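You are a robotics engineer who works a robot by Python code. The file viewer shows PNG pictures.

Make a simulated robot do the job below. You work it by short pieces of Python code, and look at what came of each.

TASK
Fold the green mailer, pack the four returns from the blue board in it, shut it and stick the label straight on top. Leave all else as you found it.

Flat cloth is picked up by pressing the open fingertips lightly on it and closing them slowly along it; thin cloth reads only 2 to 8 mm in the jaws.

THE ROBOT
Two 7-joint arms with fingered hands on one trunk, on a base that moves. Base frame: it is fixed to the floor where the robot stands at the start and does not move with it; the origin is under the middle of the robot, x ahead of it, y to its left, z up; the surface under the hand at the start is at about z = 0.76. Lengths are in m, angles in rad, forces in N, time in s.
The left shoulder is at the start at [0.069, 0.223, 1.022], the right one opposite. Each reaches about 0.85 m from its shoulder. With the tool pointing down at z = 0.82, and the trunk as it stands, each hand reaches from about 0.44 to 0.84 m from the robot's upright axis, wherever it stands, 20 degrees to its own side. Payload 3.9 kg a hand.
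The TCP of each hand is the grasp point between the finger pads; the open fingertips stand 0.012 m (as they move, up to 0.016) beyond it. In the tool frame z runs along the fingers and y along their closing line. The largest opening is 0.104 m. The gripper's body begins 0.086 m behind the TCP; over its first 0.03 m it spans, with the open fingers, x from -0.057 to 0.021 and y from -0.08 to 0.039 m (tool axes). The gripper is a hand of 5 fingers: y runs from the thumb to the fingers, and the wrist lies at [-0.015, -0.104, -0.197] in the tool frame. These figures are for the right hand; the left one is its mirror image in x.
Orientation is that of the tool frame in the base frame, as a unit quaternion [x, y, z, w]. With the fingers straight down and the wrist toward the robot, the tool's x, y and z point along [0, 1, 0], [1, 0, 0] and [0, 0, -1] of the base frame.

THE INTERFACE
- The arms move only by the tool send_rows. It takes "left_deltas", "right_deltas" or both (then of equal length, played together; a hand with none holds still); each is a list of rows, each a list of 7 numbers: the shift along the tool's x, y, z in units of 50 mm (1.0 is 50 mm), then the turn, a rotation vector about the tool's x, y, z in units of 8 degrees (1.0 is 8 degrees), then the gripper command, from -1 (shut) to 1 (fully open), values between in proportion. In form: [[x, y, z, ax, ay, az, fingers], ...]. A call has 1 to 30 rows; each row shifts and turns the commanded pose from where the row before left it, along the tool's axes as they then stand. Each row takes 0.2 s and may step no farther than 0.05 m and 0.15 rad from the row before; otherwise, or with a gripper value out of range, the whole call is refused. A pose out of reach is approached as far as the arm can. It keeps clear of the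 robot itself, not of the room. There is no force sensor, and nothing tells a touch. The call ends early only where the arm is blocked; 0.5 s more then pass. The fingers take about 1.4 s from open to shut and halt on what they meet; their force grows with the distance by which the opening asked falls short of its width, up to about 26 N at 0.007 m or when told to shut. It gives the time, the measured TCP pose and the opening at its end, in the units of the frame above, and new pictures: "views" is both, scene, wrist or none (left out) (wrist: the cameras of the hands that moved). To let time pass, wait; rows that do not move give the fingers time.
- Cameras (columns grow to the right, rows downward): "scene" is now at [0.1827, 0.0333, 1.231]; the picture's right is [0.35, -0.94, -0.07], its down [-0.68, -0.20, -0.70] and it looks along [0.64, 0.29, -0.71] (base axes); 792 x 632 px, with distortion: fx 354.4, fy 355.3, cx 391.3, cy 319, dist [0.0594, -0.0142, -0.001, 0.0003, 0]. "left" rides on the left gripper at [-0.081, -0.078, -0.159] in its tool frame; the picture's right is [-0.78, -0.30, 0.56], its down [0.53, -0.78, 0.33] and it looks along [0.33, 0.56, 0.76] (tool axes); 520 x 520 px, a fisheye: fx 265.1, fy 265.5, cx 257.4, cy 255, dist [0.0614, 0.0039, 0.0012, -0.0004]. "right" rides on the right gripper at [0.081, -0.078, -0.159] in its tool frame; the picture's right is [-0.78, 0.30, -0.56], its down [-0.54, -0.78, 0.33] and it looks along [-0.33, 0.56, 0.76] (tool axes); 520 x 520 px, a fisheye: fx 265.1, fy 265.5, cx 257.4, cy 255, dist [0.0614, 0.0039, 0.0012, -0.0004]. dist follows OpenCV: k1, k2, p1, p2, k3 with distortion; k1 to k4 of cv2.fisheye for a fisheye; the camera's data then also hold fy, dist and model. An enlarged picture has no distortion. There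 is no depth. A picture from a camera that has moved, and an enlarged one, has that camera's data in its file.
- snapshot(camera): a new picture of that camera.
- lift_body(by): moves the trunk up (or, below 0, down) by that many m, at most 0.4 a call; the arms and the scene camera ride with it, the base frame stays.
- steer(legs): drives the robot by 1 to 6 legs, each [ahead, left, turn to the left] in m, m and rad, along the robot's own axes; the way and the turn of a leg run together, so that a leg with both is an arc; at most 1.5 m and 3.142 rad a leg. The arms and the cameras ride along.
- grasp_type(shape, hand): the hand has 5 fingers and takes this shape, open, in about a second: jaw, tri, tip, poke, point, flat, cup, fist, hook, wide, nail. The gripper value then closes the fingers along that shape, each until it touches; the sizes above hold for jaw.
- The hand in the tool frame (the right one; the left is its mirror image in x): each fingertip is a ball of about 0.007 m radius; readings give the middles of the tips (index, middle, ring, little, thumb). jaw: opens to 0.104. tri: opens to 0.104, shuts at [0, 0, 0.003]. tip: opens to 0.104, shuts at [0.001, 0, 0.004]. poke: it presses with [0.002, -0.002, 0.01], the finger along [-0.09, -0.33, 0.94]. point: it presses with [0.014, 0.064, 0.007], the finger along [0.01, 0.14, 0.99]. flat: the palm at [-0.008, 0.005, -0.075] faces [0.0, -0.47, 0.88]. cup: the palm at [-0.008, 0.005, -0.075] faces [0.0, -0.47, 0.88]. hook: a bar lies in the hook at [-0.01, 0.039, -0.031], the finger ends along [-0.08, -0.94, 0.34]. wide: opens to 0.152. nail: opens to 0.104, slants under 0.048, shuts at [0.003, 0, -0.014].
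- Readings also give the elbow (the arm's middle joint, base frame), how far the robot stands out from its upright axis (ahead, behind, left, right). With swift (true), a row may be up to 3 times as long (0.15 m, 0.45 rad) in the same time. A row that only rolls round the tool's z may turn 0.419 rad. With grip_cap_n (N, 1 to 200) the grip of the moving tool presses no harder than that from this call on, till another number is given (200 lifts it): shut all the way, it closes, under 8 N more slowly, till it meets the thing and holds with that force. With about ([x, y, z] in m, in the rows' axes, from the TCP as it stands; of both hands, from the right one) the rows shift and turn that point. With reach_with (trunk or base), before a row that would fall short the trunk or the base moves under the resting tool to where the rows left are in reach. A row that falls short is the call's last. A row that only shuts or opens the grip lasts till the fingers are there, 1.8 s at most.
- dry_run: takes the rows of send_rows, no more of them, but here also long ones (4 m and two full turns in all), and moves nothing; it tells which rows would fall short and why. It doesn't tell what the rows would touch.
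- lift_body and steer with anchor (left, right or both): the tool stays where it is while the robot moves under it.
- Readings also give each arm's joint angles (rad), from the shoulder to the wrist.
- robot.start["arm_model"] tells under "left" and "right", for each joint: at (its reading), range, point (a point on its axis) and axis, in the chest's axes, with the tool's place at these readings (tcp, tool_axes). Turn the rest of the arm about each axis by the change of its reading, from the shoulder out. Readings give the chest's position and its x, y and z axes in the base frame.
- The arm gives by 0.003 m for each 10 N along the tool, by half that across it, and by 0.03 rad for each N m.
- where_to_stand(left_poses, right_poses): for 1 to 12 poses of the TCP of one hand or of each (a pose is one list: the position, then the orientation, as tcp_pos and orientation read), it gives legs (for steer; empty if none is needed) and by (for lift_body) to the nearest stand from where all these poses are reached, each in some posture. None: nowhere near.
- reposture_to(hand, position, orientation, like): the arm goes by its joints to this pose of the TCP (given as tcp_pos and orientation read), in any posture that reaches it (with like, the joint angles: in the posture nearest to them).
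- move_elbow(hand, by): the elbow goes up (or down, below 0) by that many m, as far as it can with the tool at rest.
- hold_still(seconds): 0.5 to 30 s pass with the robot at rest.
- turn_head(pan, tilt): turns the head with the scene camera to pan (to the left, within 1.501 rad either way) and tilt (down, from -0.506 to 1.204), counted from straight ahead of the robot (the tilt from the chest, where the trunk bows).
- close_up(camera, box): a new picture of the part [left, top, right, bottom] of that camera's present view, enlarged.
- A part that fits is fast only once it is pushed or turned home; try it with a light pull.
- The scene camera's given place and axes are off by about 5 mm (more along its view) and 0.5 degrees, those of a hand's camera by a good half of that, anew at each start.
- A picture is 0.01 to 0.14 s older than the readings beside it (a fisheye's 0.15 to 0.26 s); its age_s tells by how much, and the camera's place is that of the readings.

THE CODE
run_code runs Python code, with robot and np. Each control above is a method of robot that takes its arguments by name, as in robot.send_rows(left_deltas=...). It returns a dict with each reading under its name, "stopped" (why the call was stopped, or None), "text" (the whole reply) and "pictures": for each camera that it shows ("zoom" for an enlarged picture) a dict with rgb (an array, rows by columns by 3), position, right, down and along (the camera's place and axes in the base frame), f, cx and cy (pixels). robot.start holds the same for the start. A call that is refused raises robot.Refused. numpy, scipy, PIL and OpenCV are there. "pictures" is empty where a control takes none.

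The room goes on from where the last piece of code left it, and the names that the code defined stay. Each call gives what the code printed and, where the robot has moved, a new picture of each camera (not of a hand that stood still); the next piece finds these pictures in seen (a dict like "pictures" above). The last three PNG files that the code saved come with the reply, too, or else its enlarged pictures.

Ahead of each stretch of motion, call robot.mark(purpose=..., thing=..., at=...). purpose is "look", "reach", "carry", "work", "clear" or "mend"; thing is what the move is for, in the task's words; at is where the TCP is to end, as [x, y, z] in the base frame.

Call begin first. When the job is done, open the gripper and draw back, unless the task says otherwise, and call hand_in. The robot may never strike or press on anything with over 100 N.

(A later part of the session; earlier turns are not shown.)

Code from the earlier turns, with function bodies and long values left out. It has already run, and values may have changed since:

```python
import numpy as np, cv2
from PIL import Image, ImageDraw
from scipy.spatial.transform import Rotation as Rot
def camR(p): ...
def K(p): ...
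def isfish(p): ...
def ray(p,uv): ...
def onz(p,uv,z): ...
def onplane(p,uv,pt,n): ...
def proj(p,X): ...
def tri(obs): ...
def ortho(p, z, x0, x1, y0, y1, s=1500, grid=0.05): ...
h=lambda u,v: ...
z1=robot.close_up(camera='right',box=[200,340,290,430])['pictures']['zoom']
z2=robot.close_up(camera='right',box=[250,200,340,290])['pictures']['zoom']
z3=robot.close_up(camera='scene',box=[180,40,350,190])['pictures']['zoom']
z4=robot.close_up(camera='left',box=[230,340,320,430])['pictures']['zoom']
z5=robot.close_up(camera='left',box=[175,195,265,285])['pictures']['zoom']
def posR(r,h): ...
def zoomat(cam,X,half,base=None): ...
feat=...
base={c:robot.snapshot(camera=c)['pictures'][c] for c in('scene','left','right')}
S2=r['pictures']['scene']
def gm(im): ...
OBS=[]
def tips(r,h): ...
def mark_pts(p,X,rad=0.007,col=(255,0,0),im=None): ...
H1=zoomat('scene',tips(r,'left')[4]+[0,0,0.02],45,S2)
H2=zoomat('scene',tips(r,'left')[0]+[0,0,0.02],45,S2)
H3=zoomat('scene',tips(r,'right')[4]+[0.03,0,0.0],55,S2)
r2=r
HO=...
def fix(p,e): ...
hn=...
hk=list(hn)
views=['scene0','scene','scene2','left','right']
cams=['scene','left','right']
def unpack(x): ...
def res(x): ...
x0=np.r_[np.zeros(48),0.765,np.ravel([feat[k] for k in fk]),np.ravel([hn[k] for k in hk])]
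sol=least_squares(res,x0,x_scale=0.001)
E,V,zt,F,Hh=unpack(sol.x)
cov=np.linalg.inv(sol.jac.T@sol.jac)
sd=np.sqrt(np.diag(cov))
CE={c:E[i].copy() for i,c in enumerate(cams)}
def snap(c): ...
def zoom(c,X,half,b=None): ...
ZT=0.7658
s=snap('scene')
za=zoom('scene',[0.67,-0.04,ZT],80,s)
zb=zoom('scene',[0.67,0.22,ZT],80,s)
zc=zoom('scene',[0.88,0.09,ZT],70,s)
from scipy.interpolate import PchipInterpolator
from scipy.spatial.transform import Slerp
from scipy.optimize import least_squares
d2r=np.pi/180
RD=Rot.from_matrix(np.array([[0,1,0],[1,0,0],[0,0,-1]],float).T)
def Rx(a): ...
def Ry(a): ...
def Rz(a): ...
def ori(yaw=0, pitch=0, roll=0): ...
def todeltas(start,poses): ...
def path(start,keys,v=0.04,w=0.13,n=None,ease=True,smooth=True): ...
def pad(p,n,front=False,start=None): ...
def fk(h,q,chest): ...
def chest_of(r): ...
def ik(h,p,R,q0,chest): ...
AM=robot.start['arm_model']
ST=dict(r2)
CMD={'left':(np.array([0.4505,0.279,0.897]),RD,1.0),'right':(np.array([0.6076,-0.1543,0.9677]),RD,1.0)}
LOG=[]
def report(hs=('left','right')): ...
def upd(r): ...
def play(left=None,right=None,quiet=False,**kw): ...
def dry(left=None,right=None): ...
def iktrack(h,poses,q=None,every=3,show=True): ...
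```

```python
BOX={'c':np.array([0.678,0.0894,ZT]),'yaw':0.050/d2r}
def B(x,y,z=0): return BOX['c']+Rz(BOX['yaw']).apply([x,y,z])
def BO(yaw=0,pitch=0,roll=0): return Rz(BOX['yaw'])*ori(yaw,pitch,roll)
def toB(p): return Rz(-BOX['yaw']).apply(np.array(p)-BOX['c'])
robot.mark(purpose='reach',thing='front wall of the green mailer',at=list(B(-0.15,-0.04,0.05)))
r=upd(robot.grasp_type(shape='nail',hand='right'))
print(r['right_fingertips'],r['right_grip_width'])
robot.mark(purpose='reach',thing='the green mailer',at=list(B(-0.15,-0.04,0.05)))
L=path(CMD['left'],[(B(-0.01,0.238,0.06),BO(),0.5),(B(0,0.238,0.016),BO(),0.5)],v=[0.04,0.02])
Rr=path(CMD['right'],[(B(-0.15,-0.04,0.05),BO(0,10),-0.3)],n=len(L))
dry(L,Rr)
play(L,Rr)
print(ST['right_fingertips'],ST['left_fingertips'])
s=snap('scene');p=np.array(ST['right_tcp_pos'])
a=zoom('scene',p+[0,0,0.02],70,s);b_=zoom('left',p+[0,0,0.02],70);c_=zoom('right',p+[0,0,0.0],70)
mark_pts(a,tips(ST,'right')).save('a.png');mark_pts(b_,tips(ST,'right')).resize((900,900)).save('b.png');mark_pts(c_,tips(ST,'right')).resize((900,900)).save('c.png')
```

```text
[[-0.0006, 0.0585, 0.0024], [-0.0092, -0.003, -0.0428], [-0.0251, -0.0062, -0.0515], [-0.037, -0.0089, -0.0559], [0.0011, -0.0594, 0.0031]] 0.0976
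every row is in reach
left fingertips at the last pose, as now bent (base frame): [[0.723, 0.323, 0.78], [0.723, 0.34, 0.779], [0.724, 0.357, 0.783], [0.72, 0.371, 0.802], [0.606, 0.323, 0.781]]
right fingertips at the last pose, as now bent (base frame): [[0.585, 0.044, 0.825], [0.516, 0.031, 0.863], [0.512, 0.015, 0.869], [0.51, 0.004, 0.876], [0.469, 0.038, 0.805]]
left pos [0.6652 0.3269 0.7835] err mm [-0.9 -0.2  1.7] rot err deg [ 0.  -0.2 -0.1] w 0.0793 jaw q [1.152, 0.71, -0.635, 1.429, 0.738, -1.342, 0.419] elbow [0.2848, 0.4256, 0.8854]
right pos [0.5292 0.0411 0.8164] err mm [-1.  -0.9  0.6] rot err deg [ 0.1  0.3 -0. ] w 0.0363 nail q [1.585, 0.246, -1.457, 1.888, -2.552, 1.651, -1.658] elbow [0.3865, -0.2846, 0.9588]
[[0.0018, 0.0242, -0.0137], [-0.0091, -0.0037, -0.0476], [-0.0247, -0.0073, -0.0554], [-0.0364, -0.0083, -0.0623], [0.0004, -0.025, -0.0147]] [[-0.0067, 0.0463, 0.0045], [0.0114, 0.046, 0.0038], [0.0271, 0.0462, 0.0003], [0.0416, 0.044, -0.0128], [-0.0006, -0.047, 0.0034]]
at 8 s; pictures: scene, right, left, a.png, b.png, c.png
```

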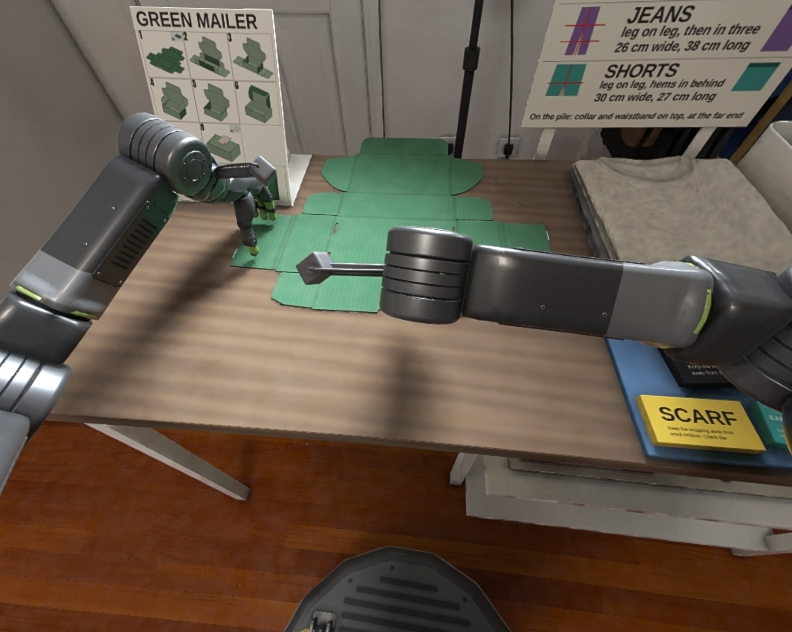

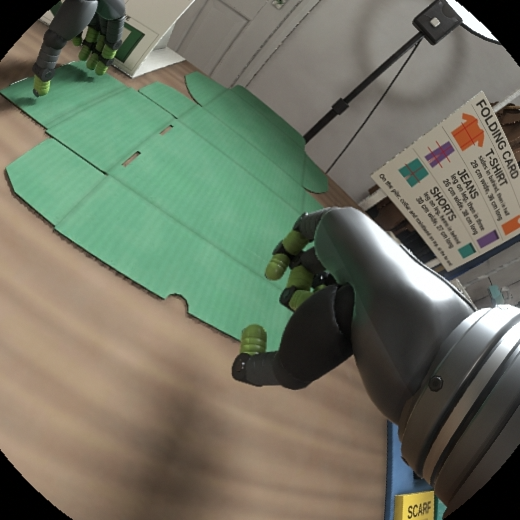

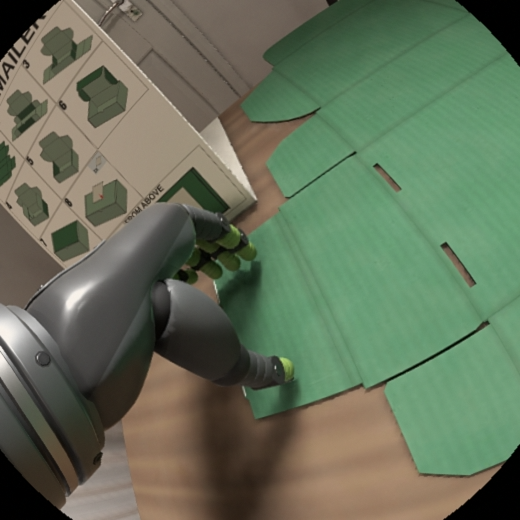

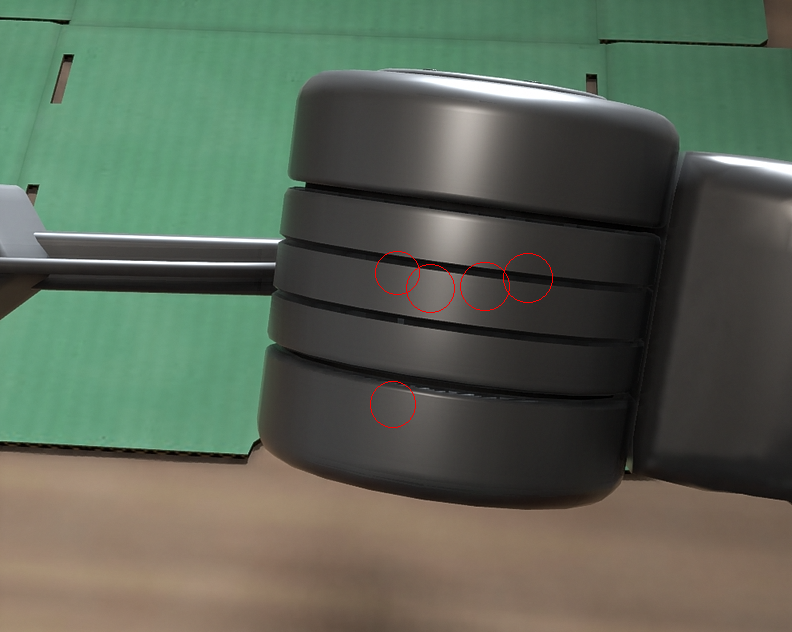

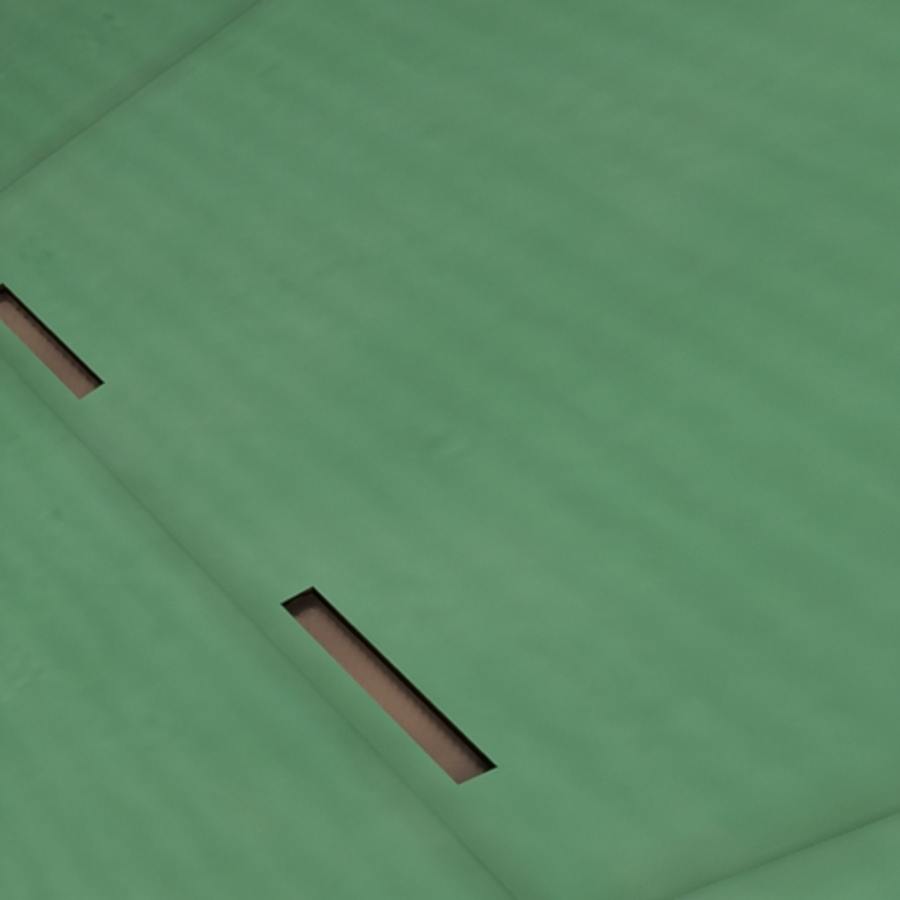

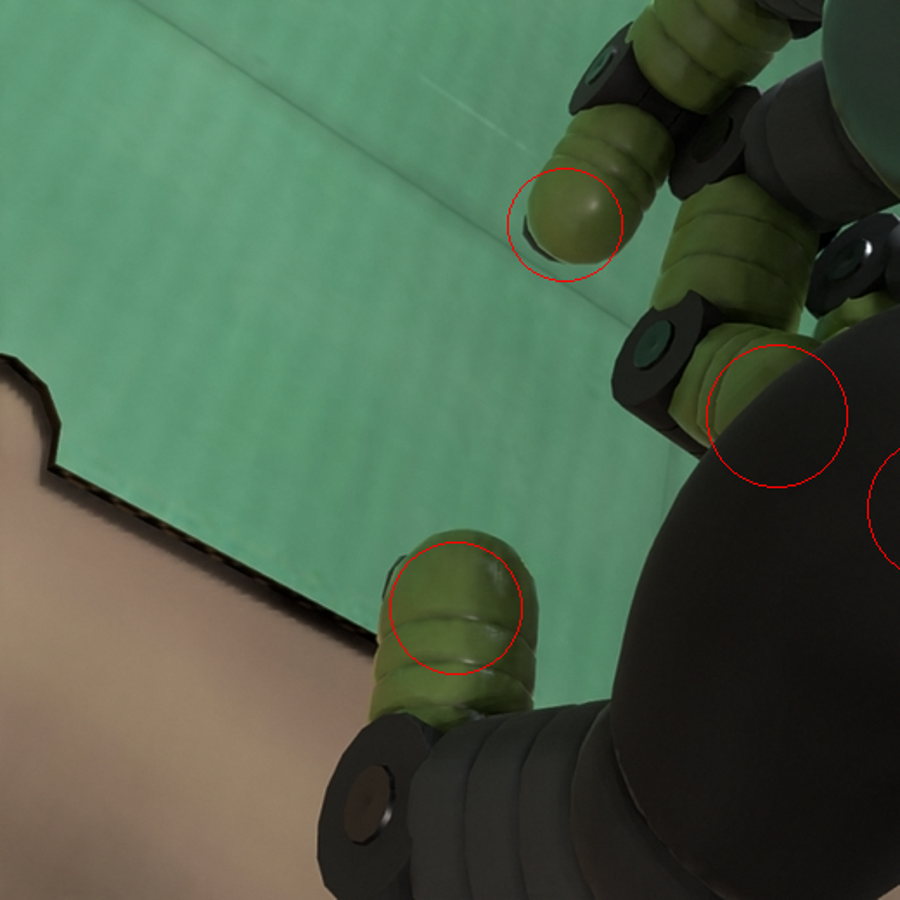

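```python
def tool_pt(pic,uv,h,xt):
    p,R=posR(ST,h);X=onplane(pic,uv,p+R.apply([xt,0,0]),R.apply([1,0,0]));return R.inv().apply(X-p)
k=520/900
for xt in(0.008,0.0104,0.012):
    print('thumb hub',tool_pt(c_,(370*k,805*k),'right',xt),'index dip',tool_pt(c_,(601*k,66*k),'right',xt))
print('nail thumb',tool_pt(c_,(402*k,558*k),'right',0.005),'nail idx',tool_pt(c_,(526*k,232*k),'right',0.005))
sr=snap('right');sl=snap('left')
e1=zoom('right',B(-0.154,0.0,0),45,sr);e2=zoom('right',B(-0.154,0.17,0),45,sr);e3=zoom('left',B(-0.072,0.24,0),60,sl);e4=zoom('right',B(0,0.24,0.03),60,sr)
Image.fromarray(np.vstack([np.hstack([e1['rgb'],e2['rgb']]),np.hstack([e3['rgb'],e4['rgb']])])).save('a.png')
def showB(p,z,x0,x1,y0,y1,s=2000,grid=0.02):
    q=dict(p);Ri=Rz(-BOX['yaw']);q['position']=toB(p['position'])
    for k in('right','down','along'): q[k]=Ri.apply(np.array(p[k]))
    return ortho(q,z,x0,x1,y0,y1,s,grid)
showB(sr,0,-0.18,0.2,-0.1,0.3,2500).save('b.png')
```

```text
thumb hub [ 0.008  -0.0482 -0.0241] index dip [ 0.008   0.0422 -0.0209]
thumb hub [ 0.0104 -0.0491 -0.0285] index dip [ 0.0104  0.0384 -0.0254]
thumb hub [ 0.012  -0.0497 -0.0314] index dip [ 0.012   0.0359 -0.0284]
nail thumb [ 0.005  -0.0206 -0.0079] nail idx [ 0.005   0.0222 -0.0106]
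at 8 s; pictures: a.png, b.png
```

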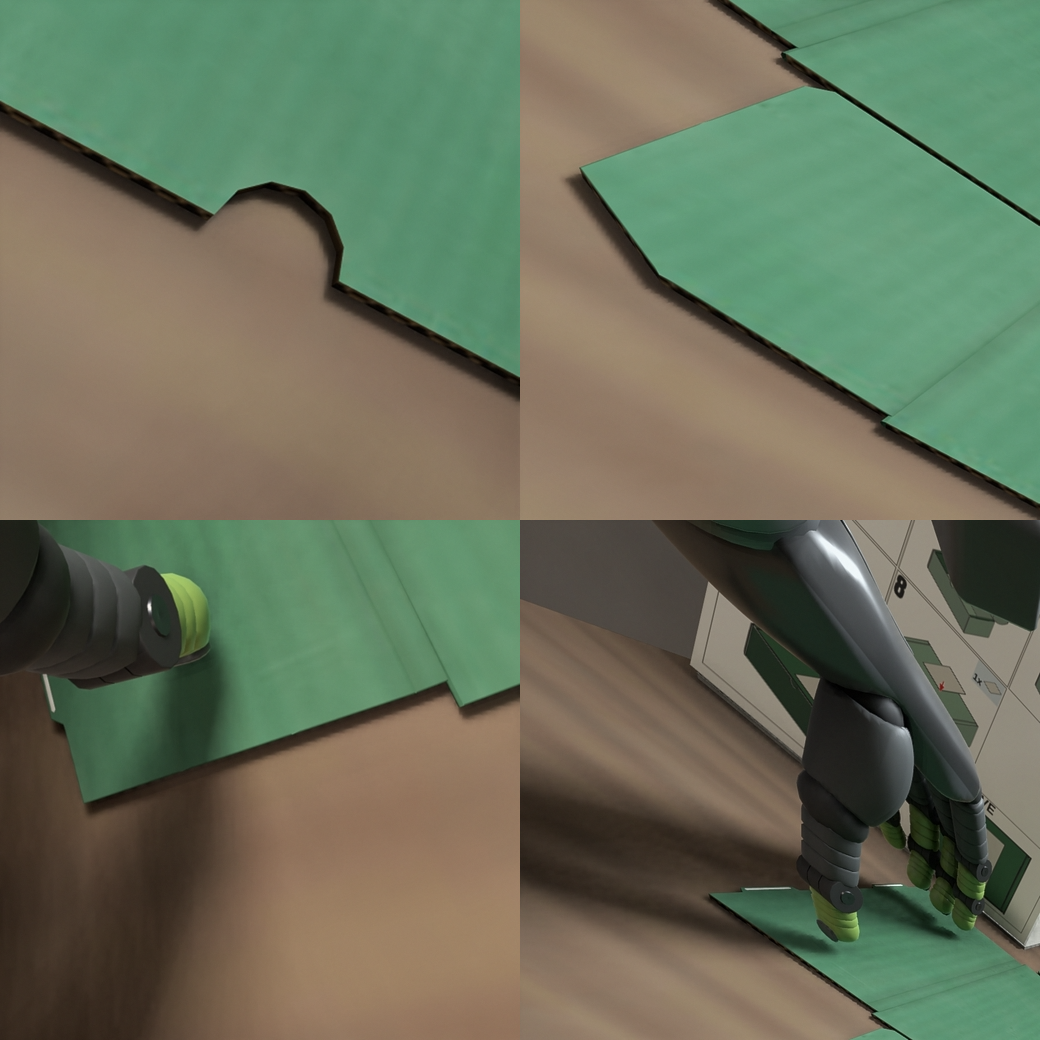

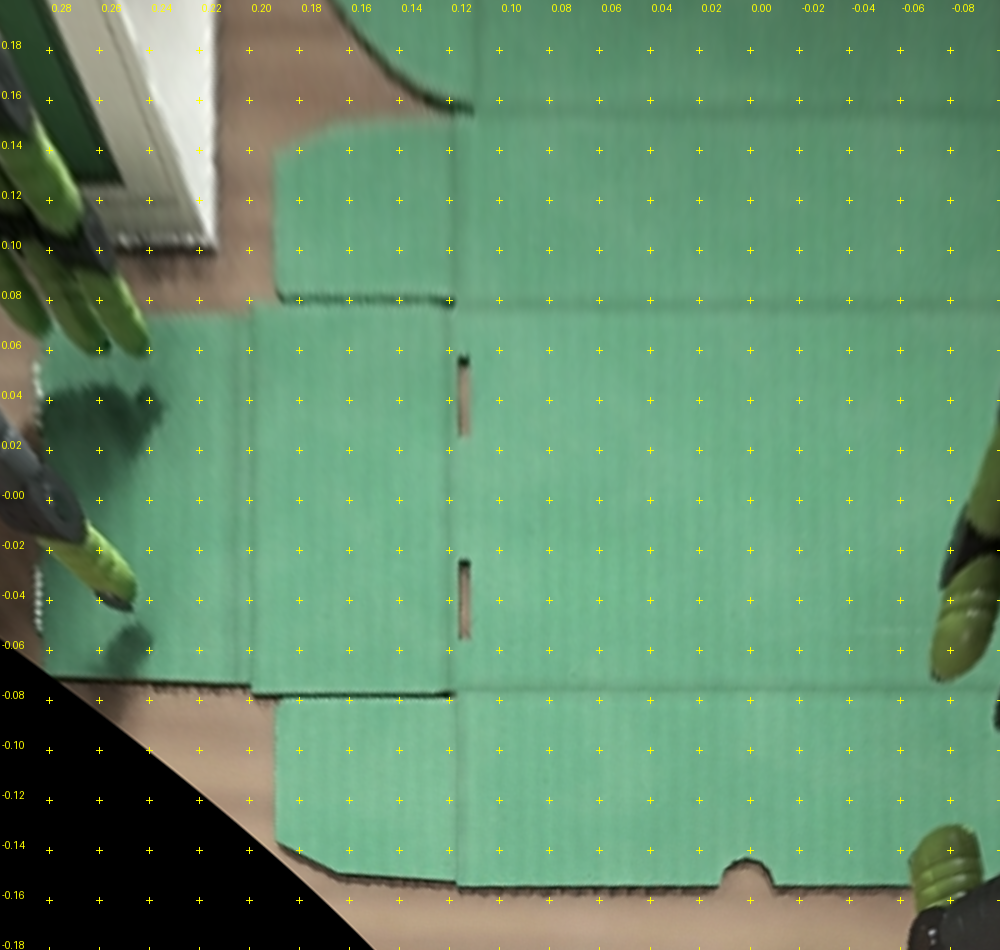

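```python
def at(X,R,pt,g): return (np.array(X)-R.apply(pt),R,g)
TH=np.array([0.0004,-0.025,-0.0147]);IX=np.array([0.0018,0.0242,-0.0137])
R0=BO(0,12)
k1=at(B(-0.170,-0.04,0.012),R0,TH,-0.3);k2=at(B(-0.170,-0.04,0.004),R0,TH,-0.3)
robot.mark(purpose='reach',thing='front wall of the green mailer',at=list(k2[0]))
Rr=path(CMD['right'],[k1,k2],v=[0.025,0.004])
L=path(CMD['left'],[(B(0,0.238,0.006),BO(),0.5)],v=0.004)
play(L,Rr)
print(ST['right_fingertips'],ST['left_fingertips'])
print('R thumb',toB(tips(ST,'right')[4]),'L',toB(tips(ST,'left')))
sr=snap('right')
e1=zoom('right',tips(ST,'right')[4],45,sr);e4=zoom('right',B(0,0.24,0.01),45,sr)
Image.fromarray(np.hstack([e1['rgb'],e4['rgb']])).save('a.png')
```

```text
left pos [0.6638 0.3254 0.7742] err mm [-2.3 -1.7  2.4] rot err deg [ 0.  -0.3 -0.1] w 0.0795 jaw q [1.134, 0.709, -0.637, 1.426, 0.73, -1.319, 0.421] elbow [0.2834, 0.4286, 0.8837]
right pos [0.5356 0.0407 0.7621] err mm [-2.1 -1.2  1.5] rot err deg [0.  0.2 0.1] w 0.0363 nail q [1.506, 0.253, -1.56, 1.852, -2.697, 1.56, -1.6] elbow [0.3776, -0.2881, 0.9357]
[[0.0018, 0.0242, -0.0137], [-0.0091, -0.0037, -0.0476], [-0.0247, -0.0073, -0.0554], [-0.0364, -0.0083, -0.0623], [0.0004, -0.025, -0.0147]] [[-0.0067, 0.0463, 0.0045], [0.0114, 0.046, 0.0038], [0.0271, 0.0462, 0.0003], [0.0416, 0.044, -0.0128], [-0.0006, -0.047, 0.0034]]
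R thumb [-0.1721 -0.0412  0.0056] L [[ 0.0439  0.2296  0.0042]
 [ 0.0437  0.2477  0.0049]
 [ 0.0439  0.2634  0.0084]
 [ 0.0416  0.2779  0.0214]
 [-0.0494  0.2359  0.0047]]
at 9 s; pictures: scene, right, left, a.png
```

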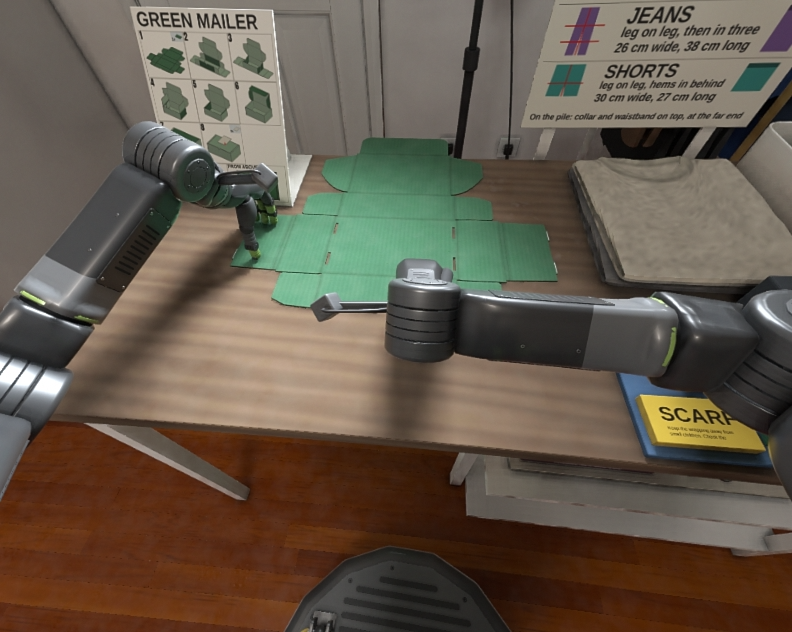

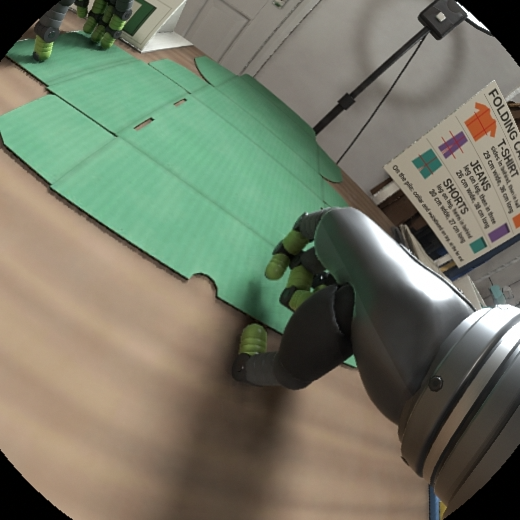

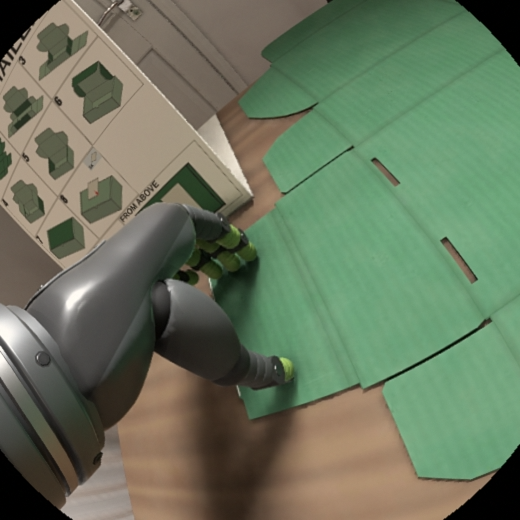

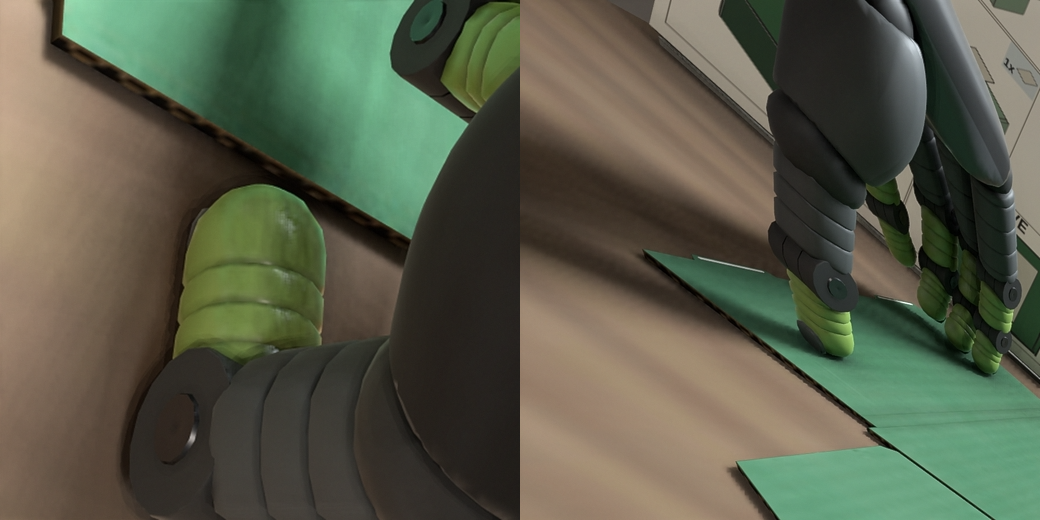

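```python
def sh(h,d,g=None): c=CMD[h];return (c[0]+np.array(d),c[1],c[2] if g is None else g)
play([sh('left',[0,0,-0.002]),sh('left',[0,0,-0.0035])],[sh('right',[0,0,-0.002]),sh('right',[0,0,-0.003])])
print(ST['right_fingertips'],ST['left_fingertips'])
print('R thumb',toB(tips(ST,'right')[4]),'L',toB(tips(ST,'left')))
sr=snap('right')
e1=zoom('right',tips(ST,'right')[4],45,sr);e4=zoom('right',B(0,0.24,0.01),45,sr)
Image.fromarray(np.hstack([e1['rgb'],e4['rgb']])).save('a.png')
```

```text
left pos [0.6653 0.3262 0.7742] err mm [-0.8 -0.9  5.9] rot err deg [ 0.  -0.5  0.1] w 0.0794 jaw q [1.133, 0.707, -0.637, 1.422, 0.726, -1.314, 0.421] elbow [0.2831, 0.4262, 0.8797]
right pos [0.5351 0.0407 0.7581] err mm [-2.6 -1.2  0.5] rot err deg [ 0.  -0.   0.1] w 0.0363 nail q [1.501, 0.253, -1.566, 1.848, -2.702, 1.555, -1.597] elbow [0.3793, -0.2865, 0.9313]
[[0.0018, 0.0242, -0.0137], [-0.0091, -0.0037, -0.0476], [-0.0247, -0.0073, -0.0554], [-0.0364, -0.0083, -0.0623], [0.0004, -0.025, -0.0147]] [[-0.0067, 0.0463, 0.0045], [0.0114, 0.046, 0.0038], [0.0271, 0.0462, 0.0003], [0.0416, 0.044, -0.0128], [-0.0001, -0.0483, 0.0024]]
R thumb [-0.1727 -0.0411  0.0015] L [[ 0.0455  0.2305  0.0043]
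 [ 0.0452  0.2486  0.005 ]
 [ 0.0453  0.2643  0.0085]
 [ 0.043   0.2788  0.0216]
 [-0.0491  0.237   0.0056]]
at 10 s; pictures: scene, a.png
```

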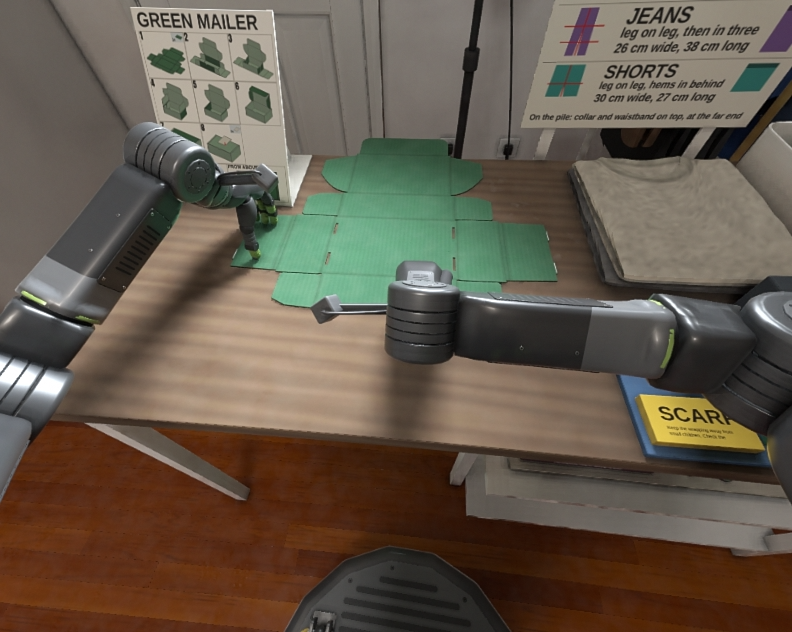

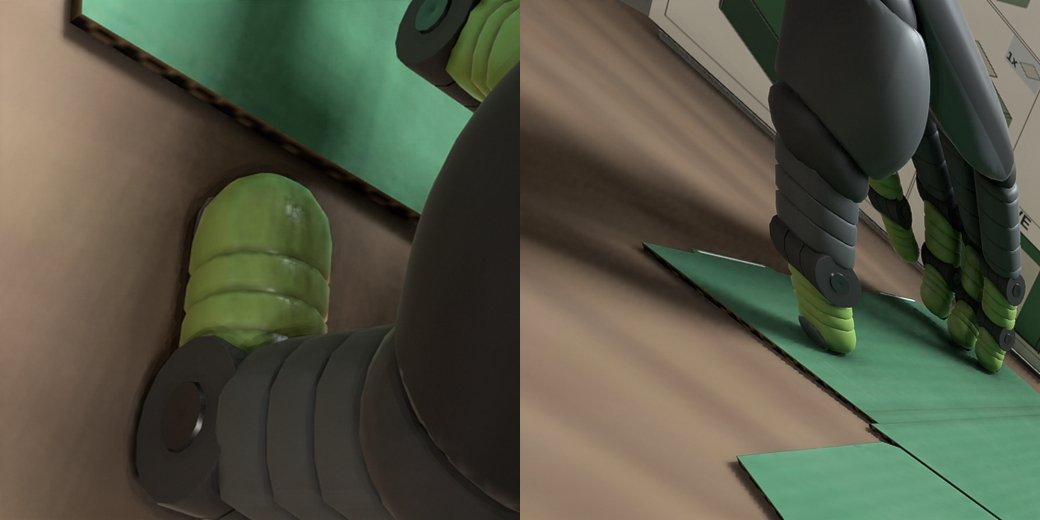

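```python
robot.mark(purpose='work',thing='front wall of the green mailer',at=list(at(B(-0.150,-0.04,-0.001),R0,TH,-0.3)[0]))
Rr=path(CMD['right'],[at(B(-0.165,-0.04,-0.0012),R0,TH,-0.3),at(B(-0.152,-0.04,-0.0012),R0,TH,-0.3)],v=0.004)
play(None,Rr)
print(ST['right_fingertips'])
print('R thumb',toB(tips(ST,'right')[4]))
sr=snap('right')
e1=zoom('right',tips(ST,'right')[4],45,sr);e4=zoom('right',B(-0.1,0.15,0.0),60,sr)
Image.fromarray(np.hstack([e1['rgb'],e4['rgb']])).save('a.png')
```

```text
right pos [0.5531 0.0419 0.7582] err mm [-2.6 -0.9  2.8] rot err deg [0.  0.3 0.1] w 0.0369 nail q [1.51, 0.244, -1.56, 1.782, -2.686, 1.504, -1.628] elbow [0.3798, -0.2841, 0.9323]
[[0.0018, 0.0242, -0.0137], [-0.0091, -0.0037, -0.0476], [-0.0247, -0.0073, -0.0554], [-0.0364, -0.0083, -0.0623], [0.0018, -0.027, -0.0151]]
R thumb [-0.1566 -0.0395  0.0017]
at 11 s; pictures: scene, right, a.png
```

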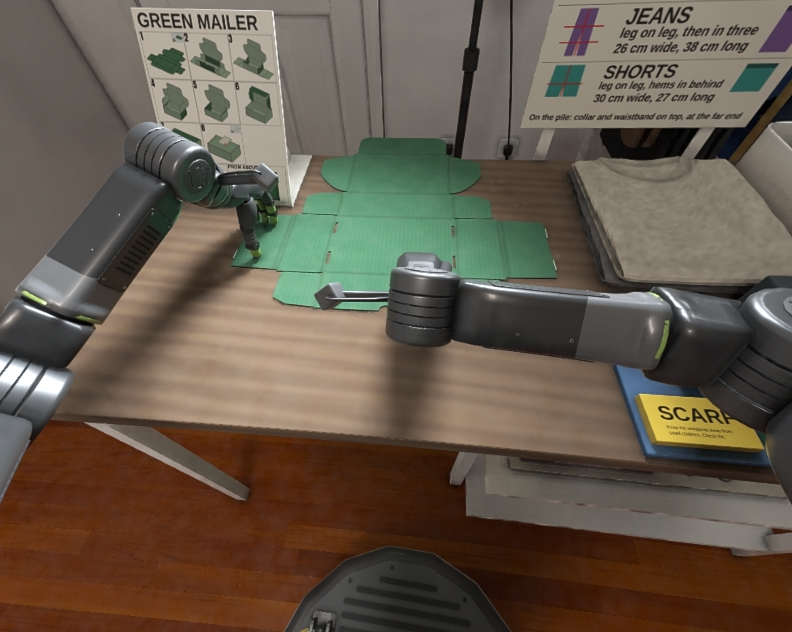

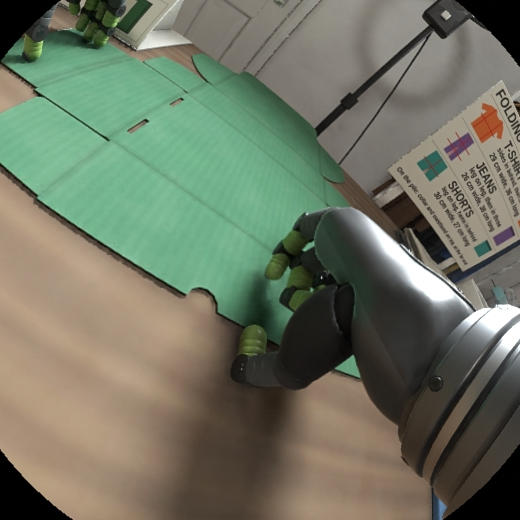

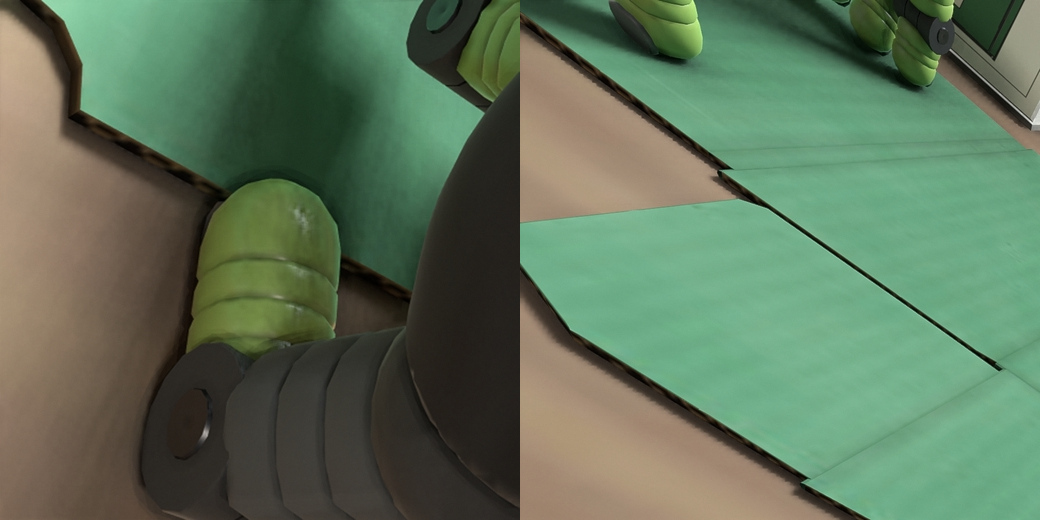

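```python
robot.mark(purpose='work',thing='front wall of the green mailer',at=list(at(B(-0.144,-0.04,0.018),R0,TH,-0.3)[0]))
Rr=path(CMD['right'],[at(B(-0.150,-0.04,0.004),R0,TH,-0.3),at(B(-0.144,-0.04,0.018),R0,TH,-0.3)],v=0.004)
play(None,Rr)
print(ST['right_fingertips'])
print('R thumb',toB(tips(ST,'right')[4]))
sr=snap('right')
e1=zoom('right',tips(ST,'right')[4],45,sr);e4=zoom('right',B(-0.1,0.15,0.0),60,sr)
Image.fromarray(np.hstack([e1['rgb'],e4['rgb']])).save('a.png')
```

```text
right pos [0.5615 0.0429 0.7786] err mm [-2.2 -0.3  4. ] rot err deg [ 0.  -0.   0.2] w 0.0363 nail q [1.543, 0.243, -1.538, 1.768, -2.651, 1.506, -1.655] elbow [0.3816, -0.2835, 0.9487]
[[0.0018, 0.0242, -0.0137], [-0.0091, -0.0037, -0.0476], [-0.0247, -0.0073, -0.0554], [-0.0364, -0.0083, -0.0623], [0.0006, -0.0265, -0.015]]
R thumb [-0.1477 -0.0401  0.022 ]
at 13 s; pictures: scene, right, left, a.png
```

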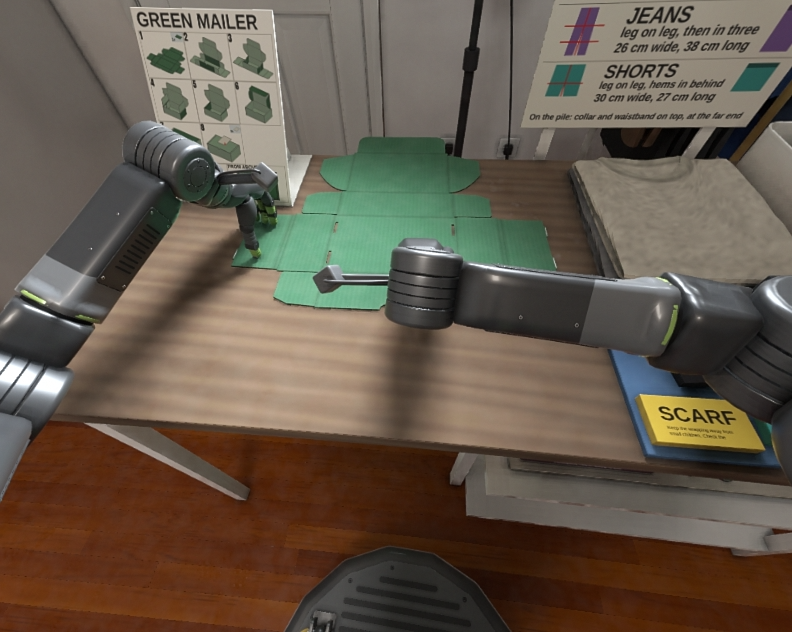

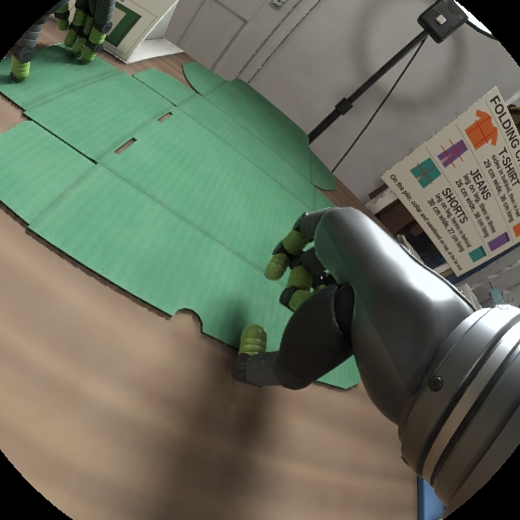

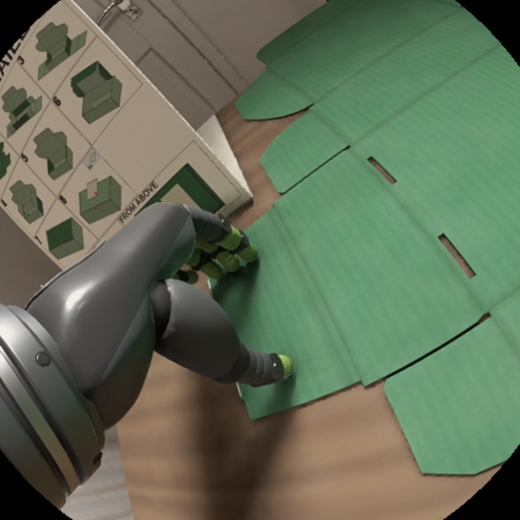

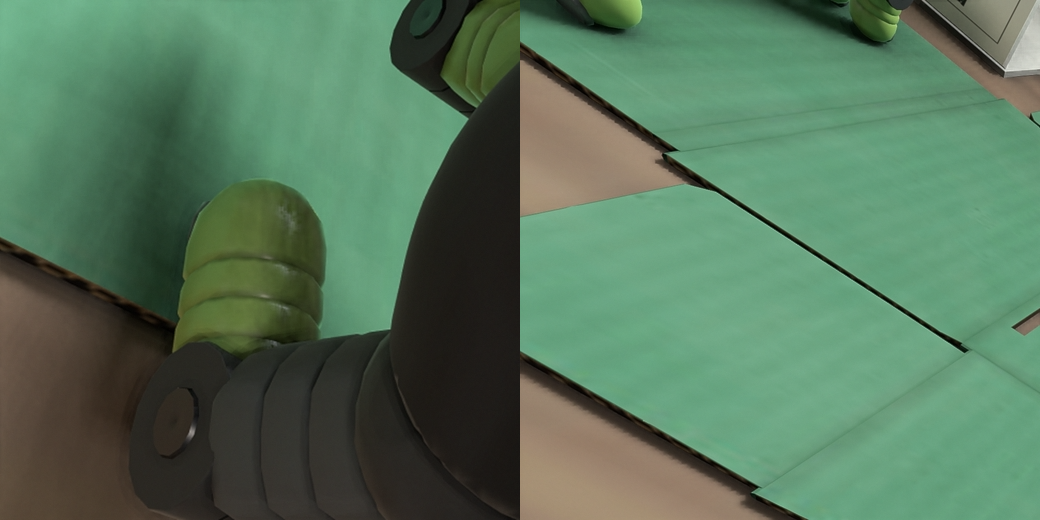

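```python
d=robot.dry_run(left_deltas=[[0,0,0,0,0,0,0.5]],right_deltas=[[0,0,0,0,0,0,-0.3]]);print(d)
print(tips(ST,'left'),tips(ST,'right'))
print(CMD['left'][0],CMD['right'][0]);print(ST['text'])
```

```text
{'stopped': None, 'text': 'every row is in reach\nleft fingertips at the last pose, as now bent (base frame): [[0.707, 0.322, 0.766], [0.71, 0.339, 0.767], [0.71, 0.355, 0.77], [0.708, 0.37, 0.783], [0.622, 0.323, 0.766]]\nright fingertips at the last pose, as now bent (base frame): [[0.583, 0.045, 0.795], [0.548, 0.033, 0.821], [0.544, 0.016, 0.829], [0.543, 0.005, 0.835], [0.533, 0.042, 0.785]]', 'every row is in reach': '', 'left fingertips at the last pose, as now bent (base frame)': [[0.707, 0.322, 0.766], [0.71, 0.339, 0.767], [0.71, 0.355, 0.77], [0.708, 0.37, 0.783], [0.622, 0.323, 0.766]], 'right fingertips at the last pose, as now bent (base frame)': [[0.583, 0.045, 0.795], [0.548, 0.033, 0.821], [0.544, 0.016, 0.829], [0.543, 0.005, 0.835], [0.533, 0.042, 0.785]], 'pictures': {}}
[[0.7065 0.322  0.7712]
 [0.7095 0.3388 0.7717]
 [0.7094 0.3555 0.7744]
 [0.7088 0.3707 0.7876]
 [0.6217 0.3237 0.7706]] [[0.5822 0.0458 0.797 ]
 [0.5485 0.0331 0.8244]
 [0.5442 0.0172 0.8313]
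 [0.5424 0.0054 0.8378]
 [0.5325 0.0419 0.7878]]
[0.6661 0.3271 0.7683] [0.5637 0.0432 0.7746]
clock: 13.4
left_tcp_pos: [0.6646, 0.3262, 0.7747]
left_orientation: [0.69, 0.724, 0.0, 0.001]
left_grip_width: 0.0757
left_shape: jaw
left_fingertips: [[-0.0062, 0.0416, 0.0036], [0.0104, 0.0454, 0.003], [0.0271, 0.0462, 0.0003], [0.0423, 0.0463, -0.0129], [-0.0004, -0.043, 0.004]]
left_joint angles: [1.134, 0.707, -0.637, 1.422, 0.731, -1.321, 0.419]
left_elbow: [0.2836, 0.4256, 0.8791]
right_tcp_pos: [0.5615, 0.0429, 0.7786]
right_orientation: [0.684, 0.722, 0.076, 0.072]
right_grip_width: 0.0363
right_shape: nail
right_fingertips: [[0.0018, 0.0242, -0.0137], [-0.0091, -0.0037, -0.0476], [-0.0247, -0.0073, -0.0554], [-0.0364, -0.0083, -0.0623], [0.0006, -0.0265, -0.015]]
right_joint angles: [1.543, 0.243, -1.538, 1.768, -2.651, 1.506, -1.655]
right_elbow: [0.3816, -0.2835, 0.9487]
right joints allow a turn about the tool's z of: [5.061, -1.047]
trunk travel left (down, up): [-0.15, 0.241]
robot x, y, heading: [-0.0014, -0.0014, -0.001]
stands out: [0.737, 0.432, 0.505, 0.334]
chest position: [0.0305, 0.0013, 1.0292]
chest axes: [[0.9782, -0.0001, -0.2076], [-0.0001, 1.0, -0.001], [0.2076, 0.001, 0.9782]]
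head pan, tilt: [0.15, 0.719]
at 13 s; pictures: scene
```

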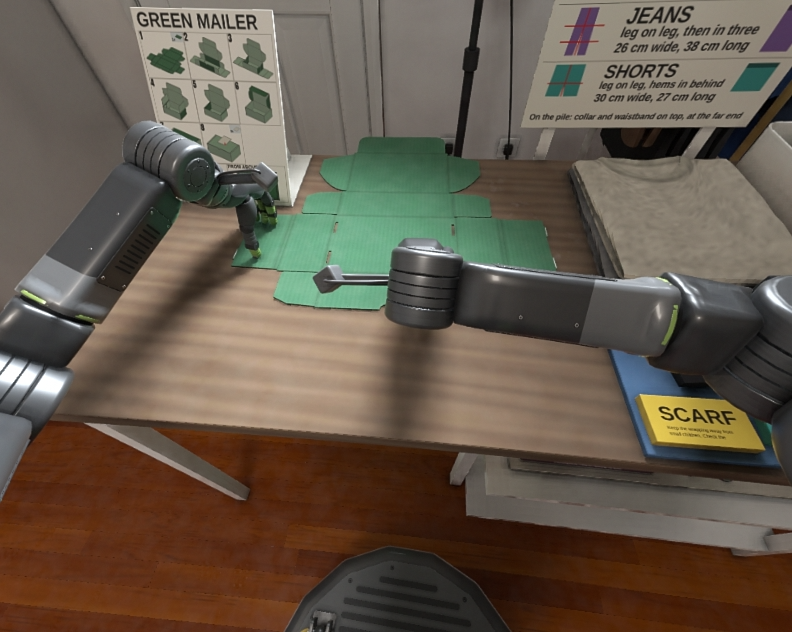

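```python
for h in CMD: CMD[h]=(CMD[h][0]+[-0.0012,-0.0007,0.0016],CMD[h][1],CMD[h][2])
s2=fix(dict(S2,baseR=camR(S2)),CE['scene'])
ortho(s2,0.76,0.2,1.1,-0.55,0.65,s=1100).save('a.png')
s=snap('scene')
zz=zoom('scene',[0.33,0.1,0.76],90,s);ortho(zz,0.76,0.26,0.40,-0.05,0.25,s=3500,grid=0.02).save('b.png')
print(onz(s2,(452,484),0.0),onz(s2,(390,548),0.25))
```

```text
[ 0.4595 -0.1131  0.    ] [0.2542 0.0472 0.25  ]
at 13 s; pictures: a.png, b.png
```

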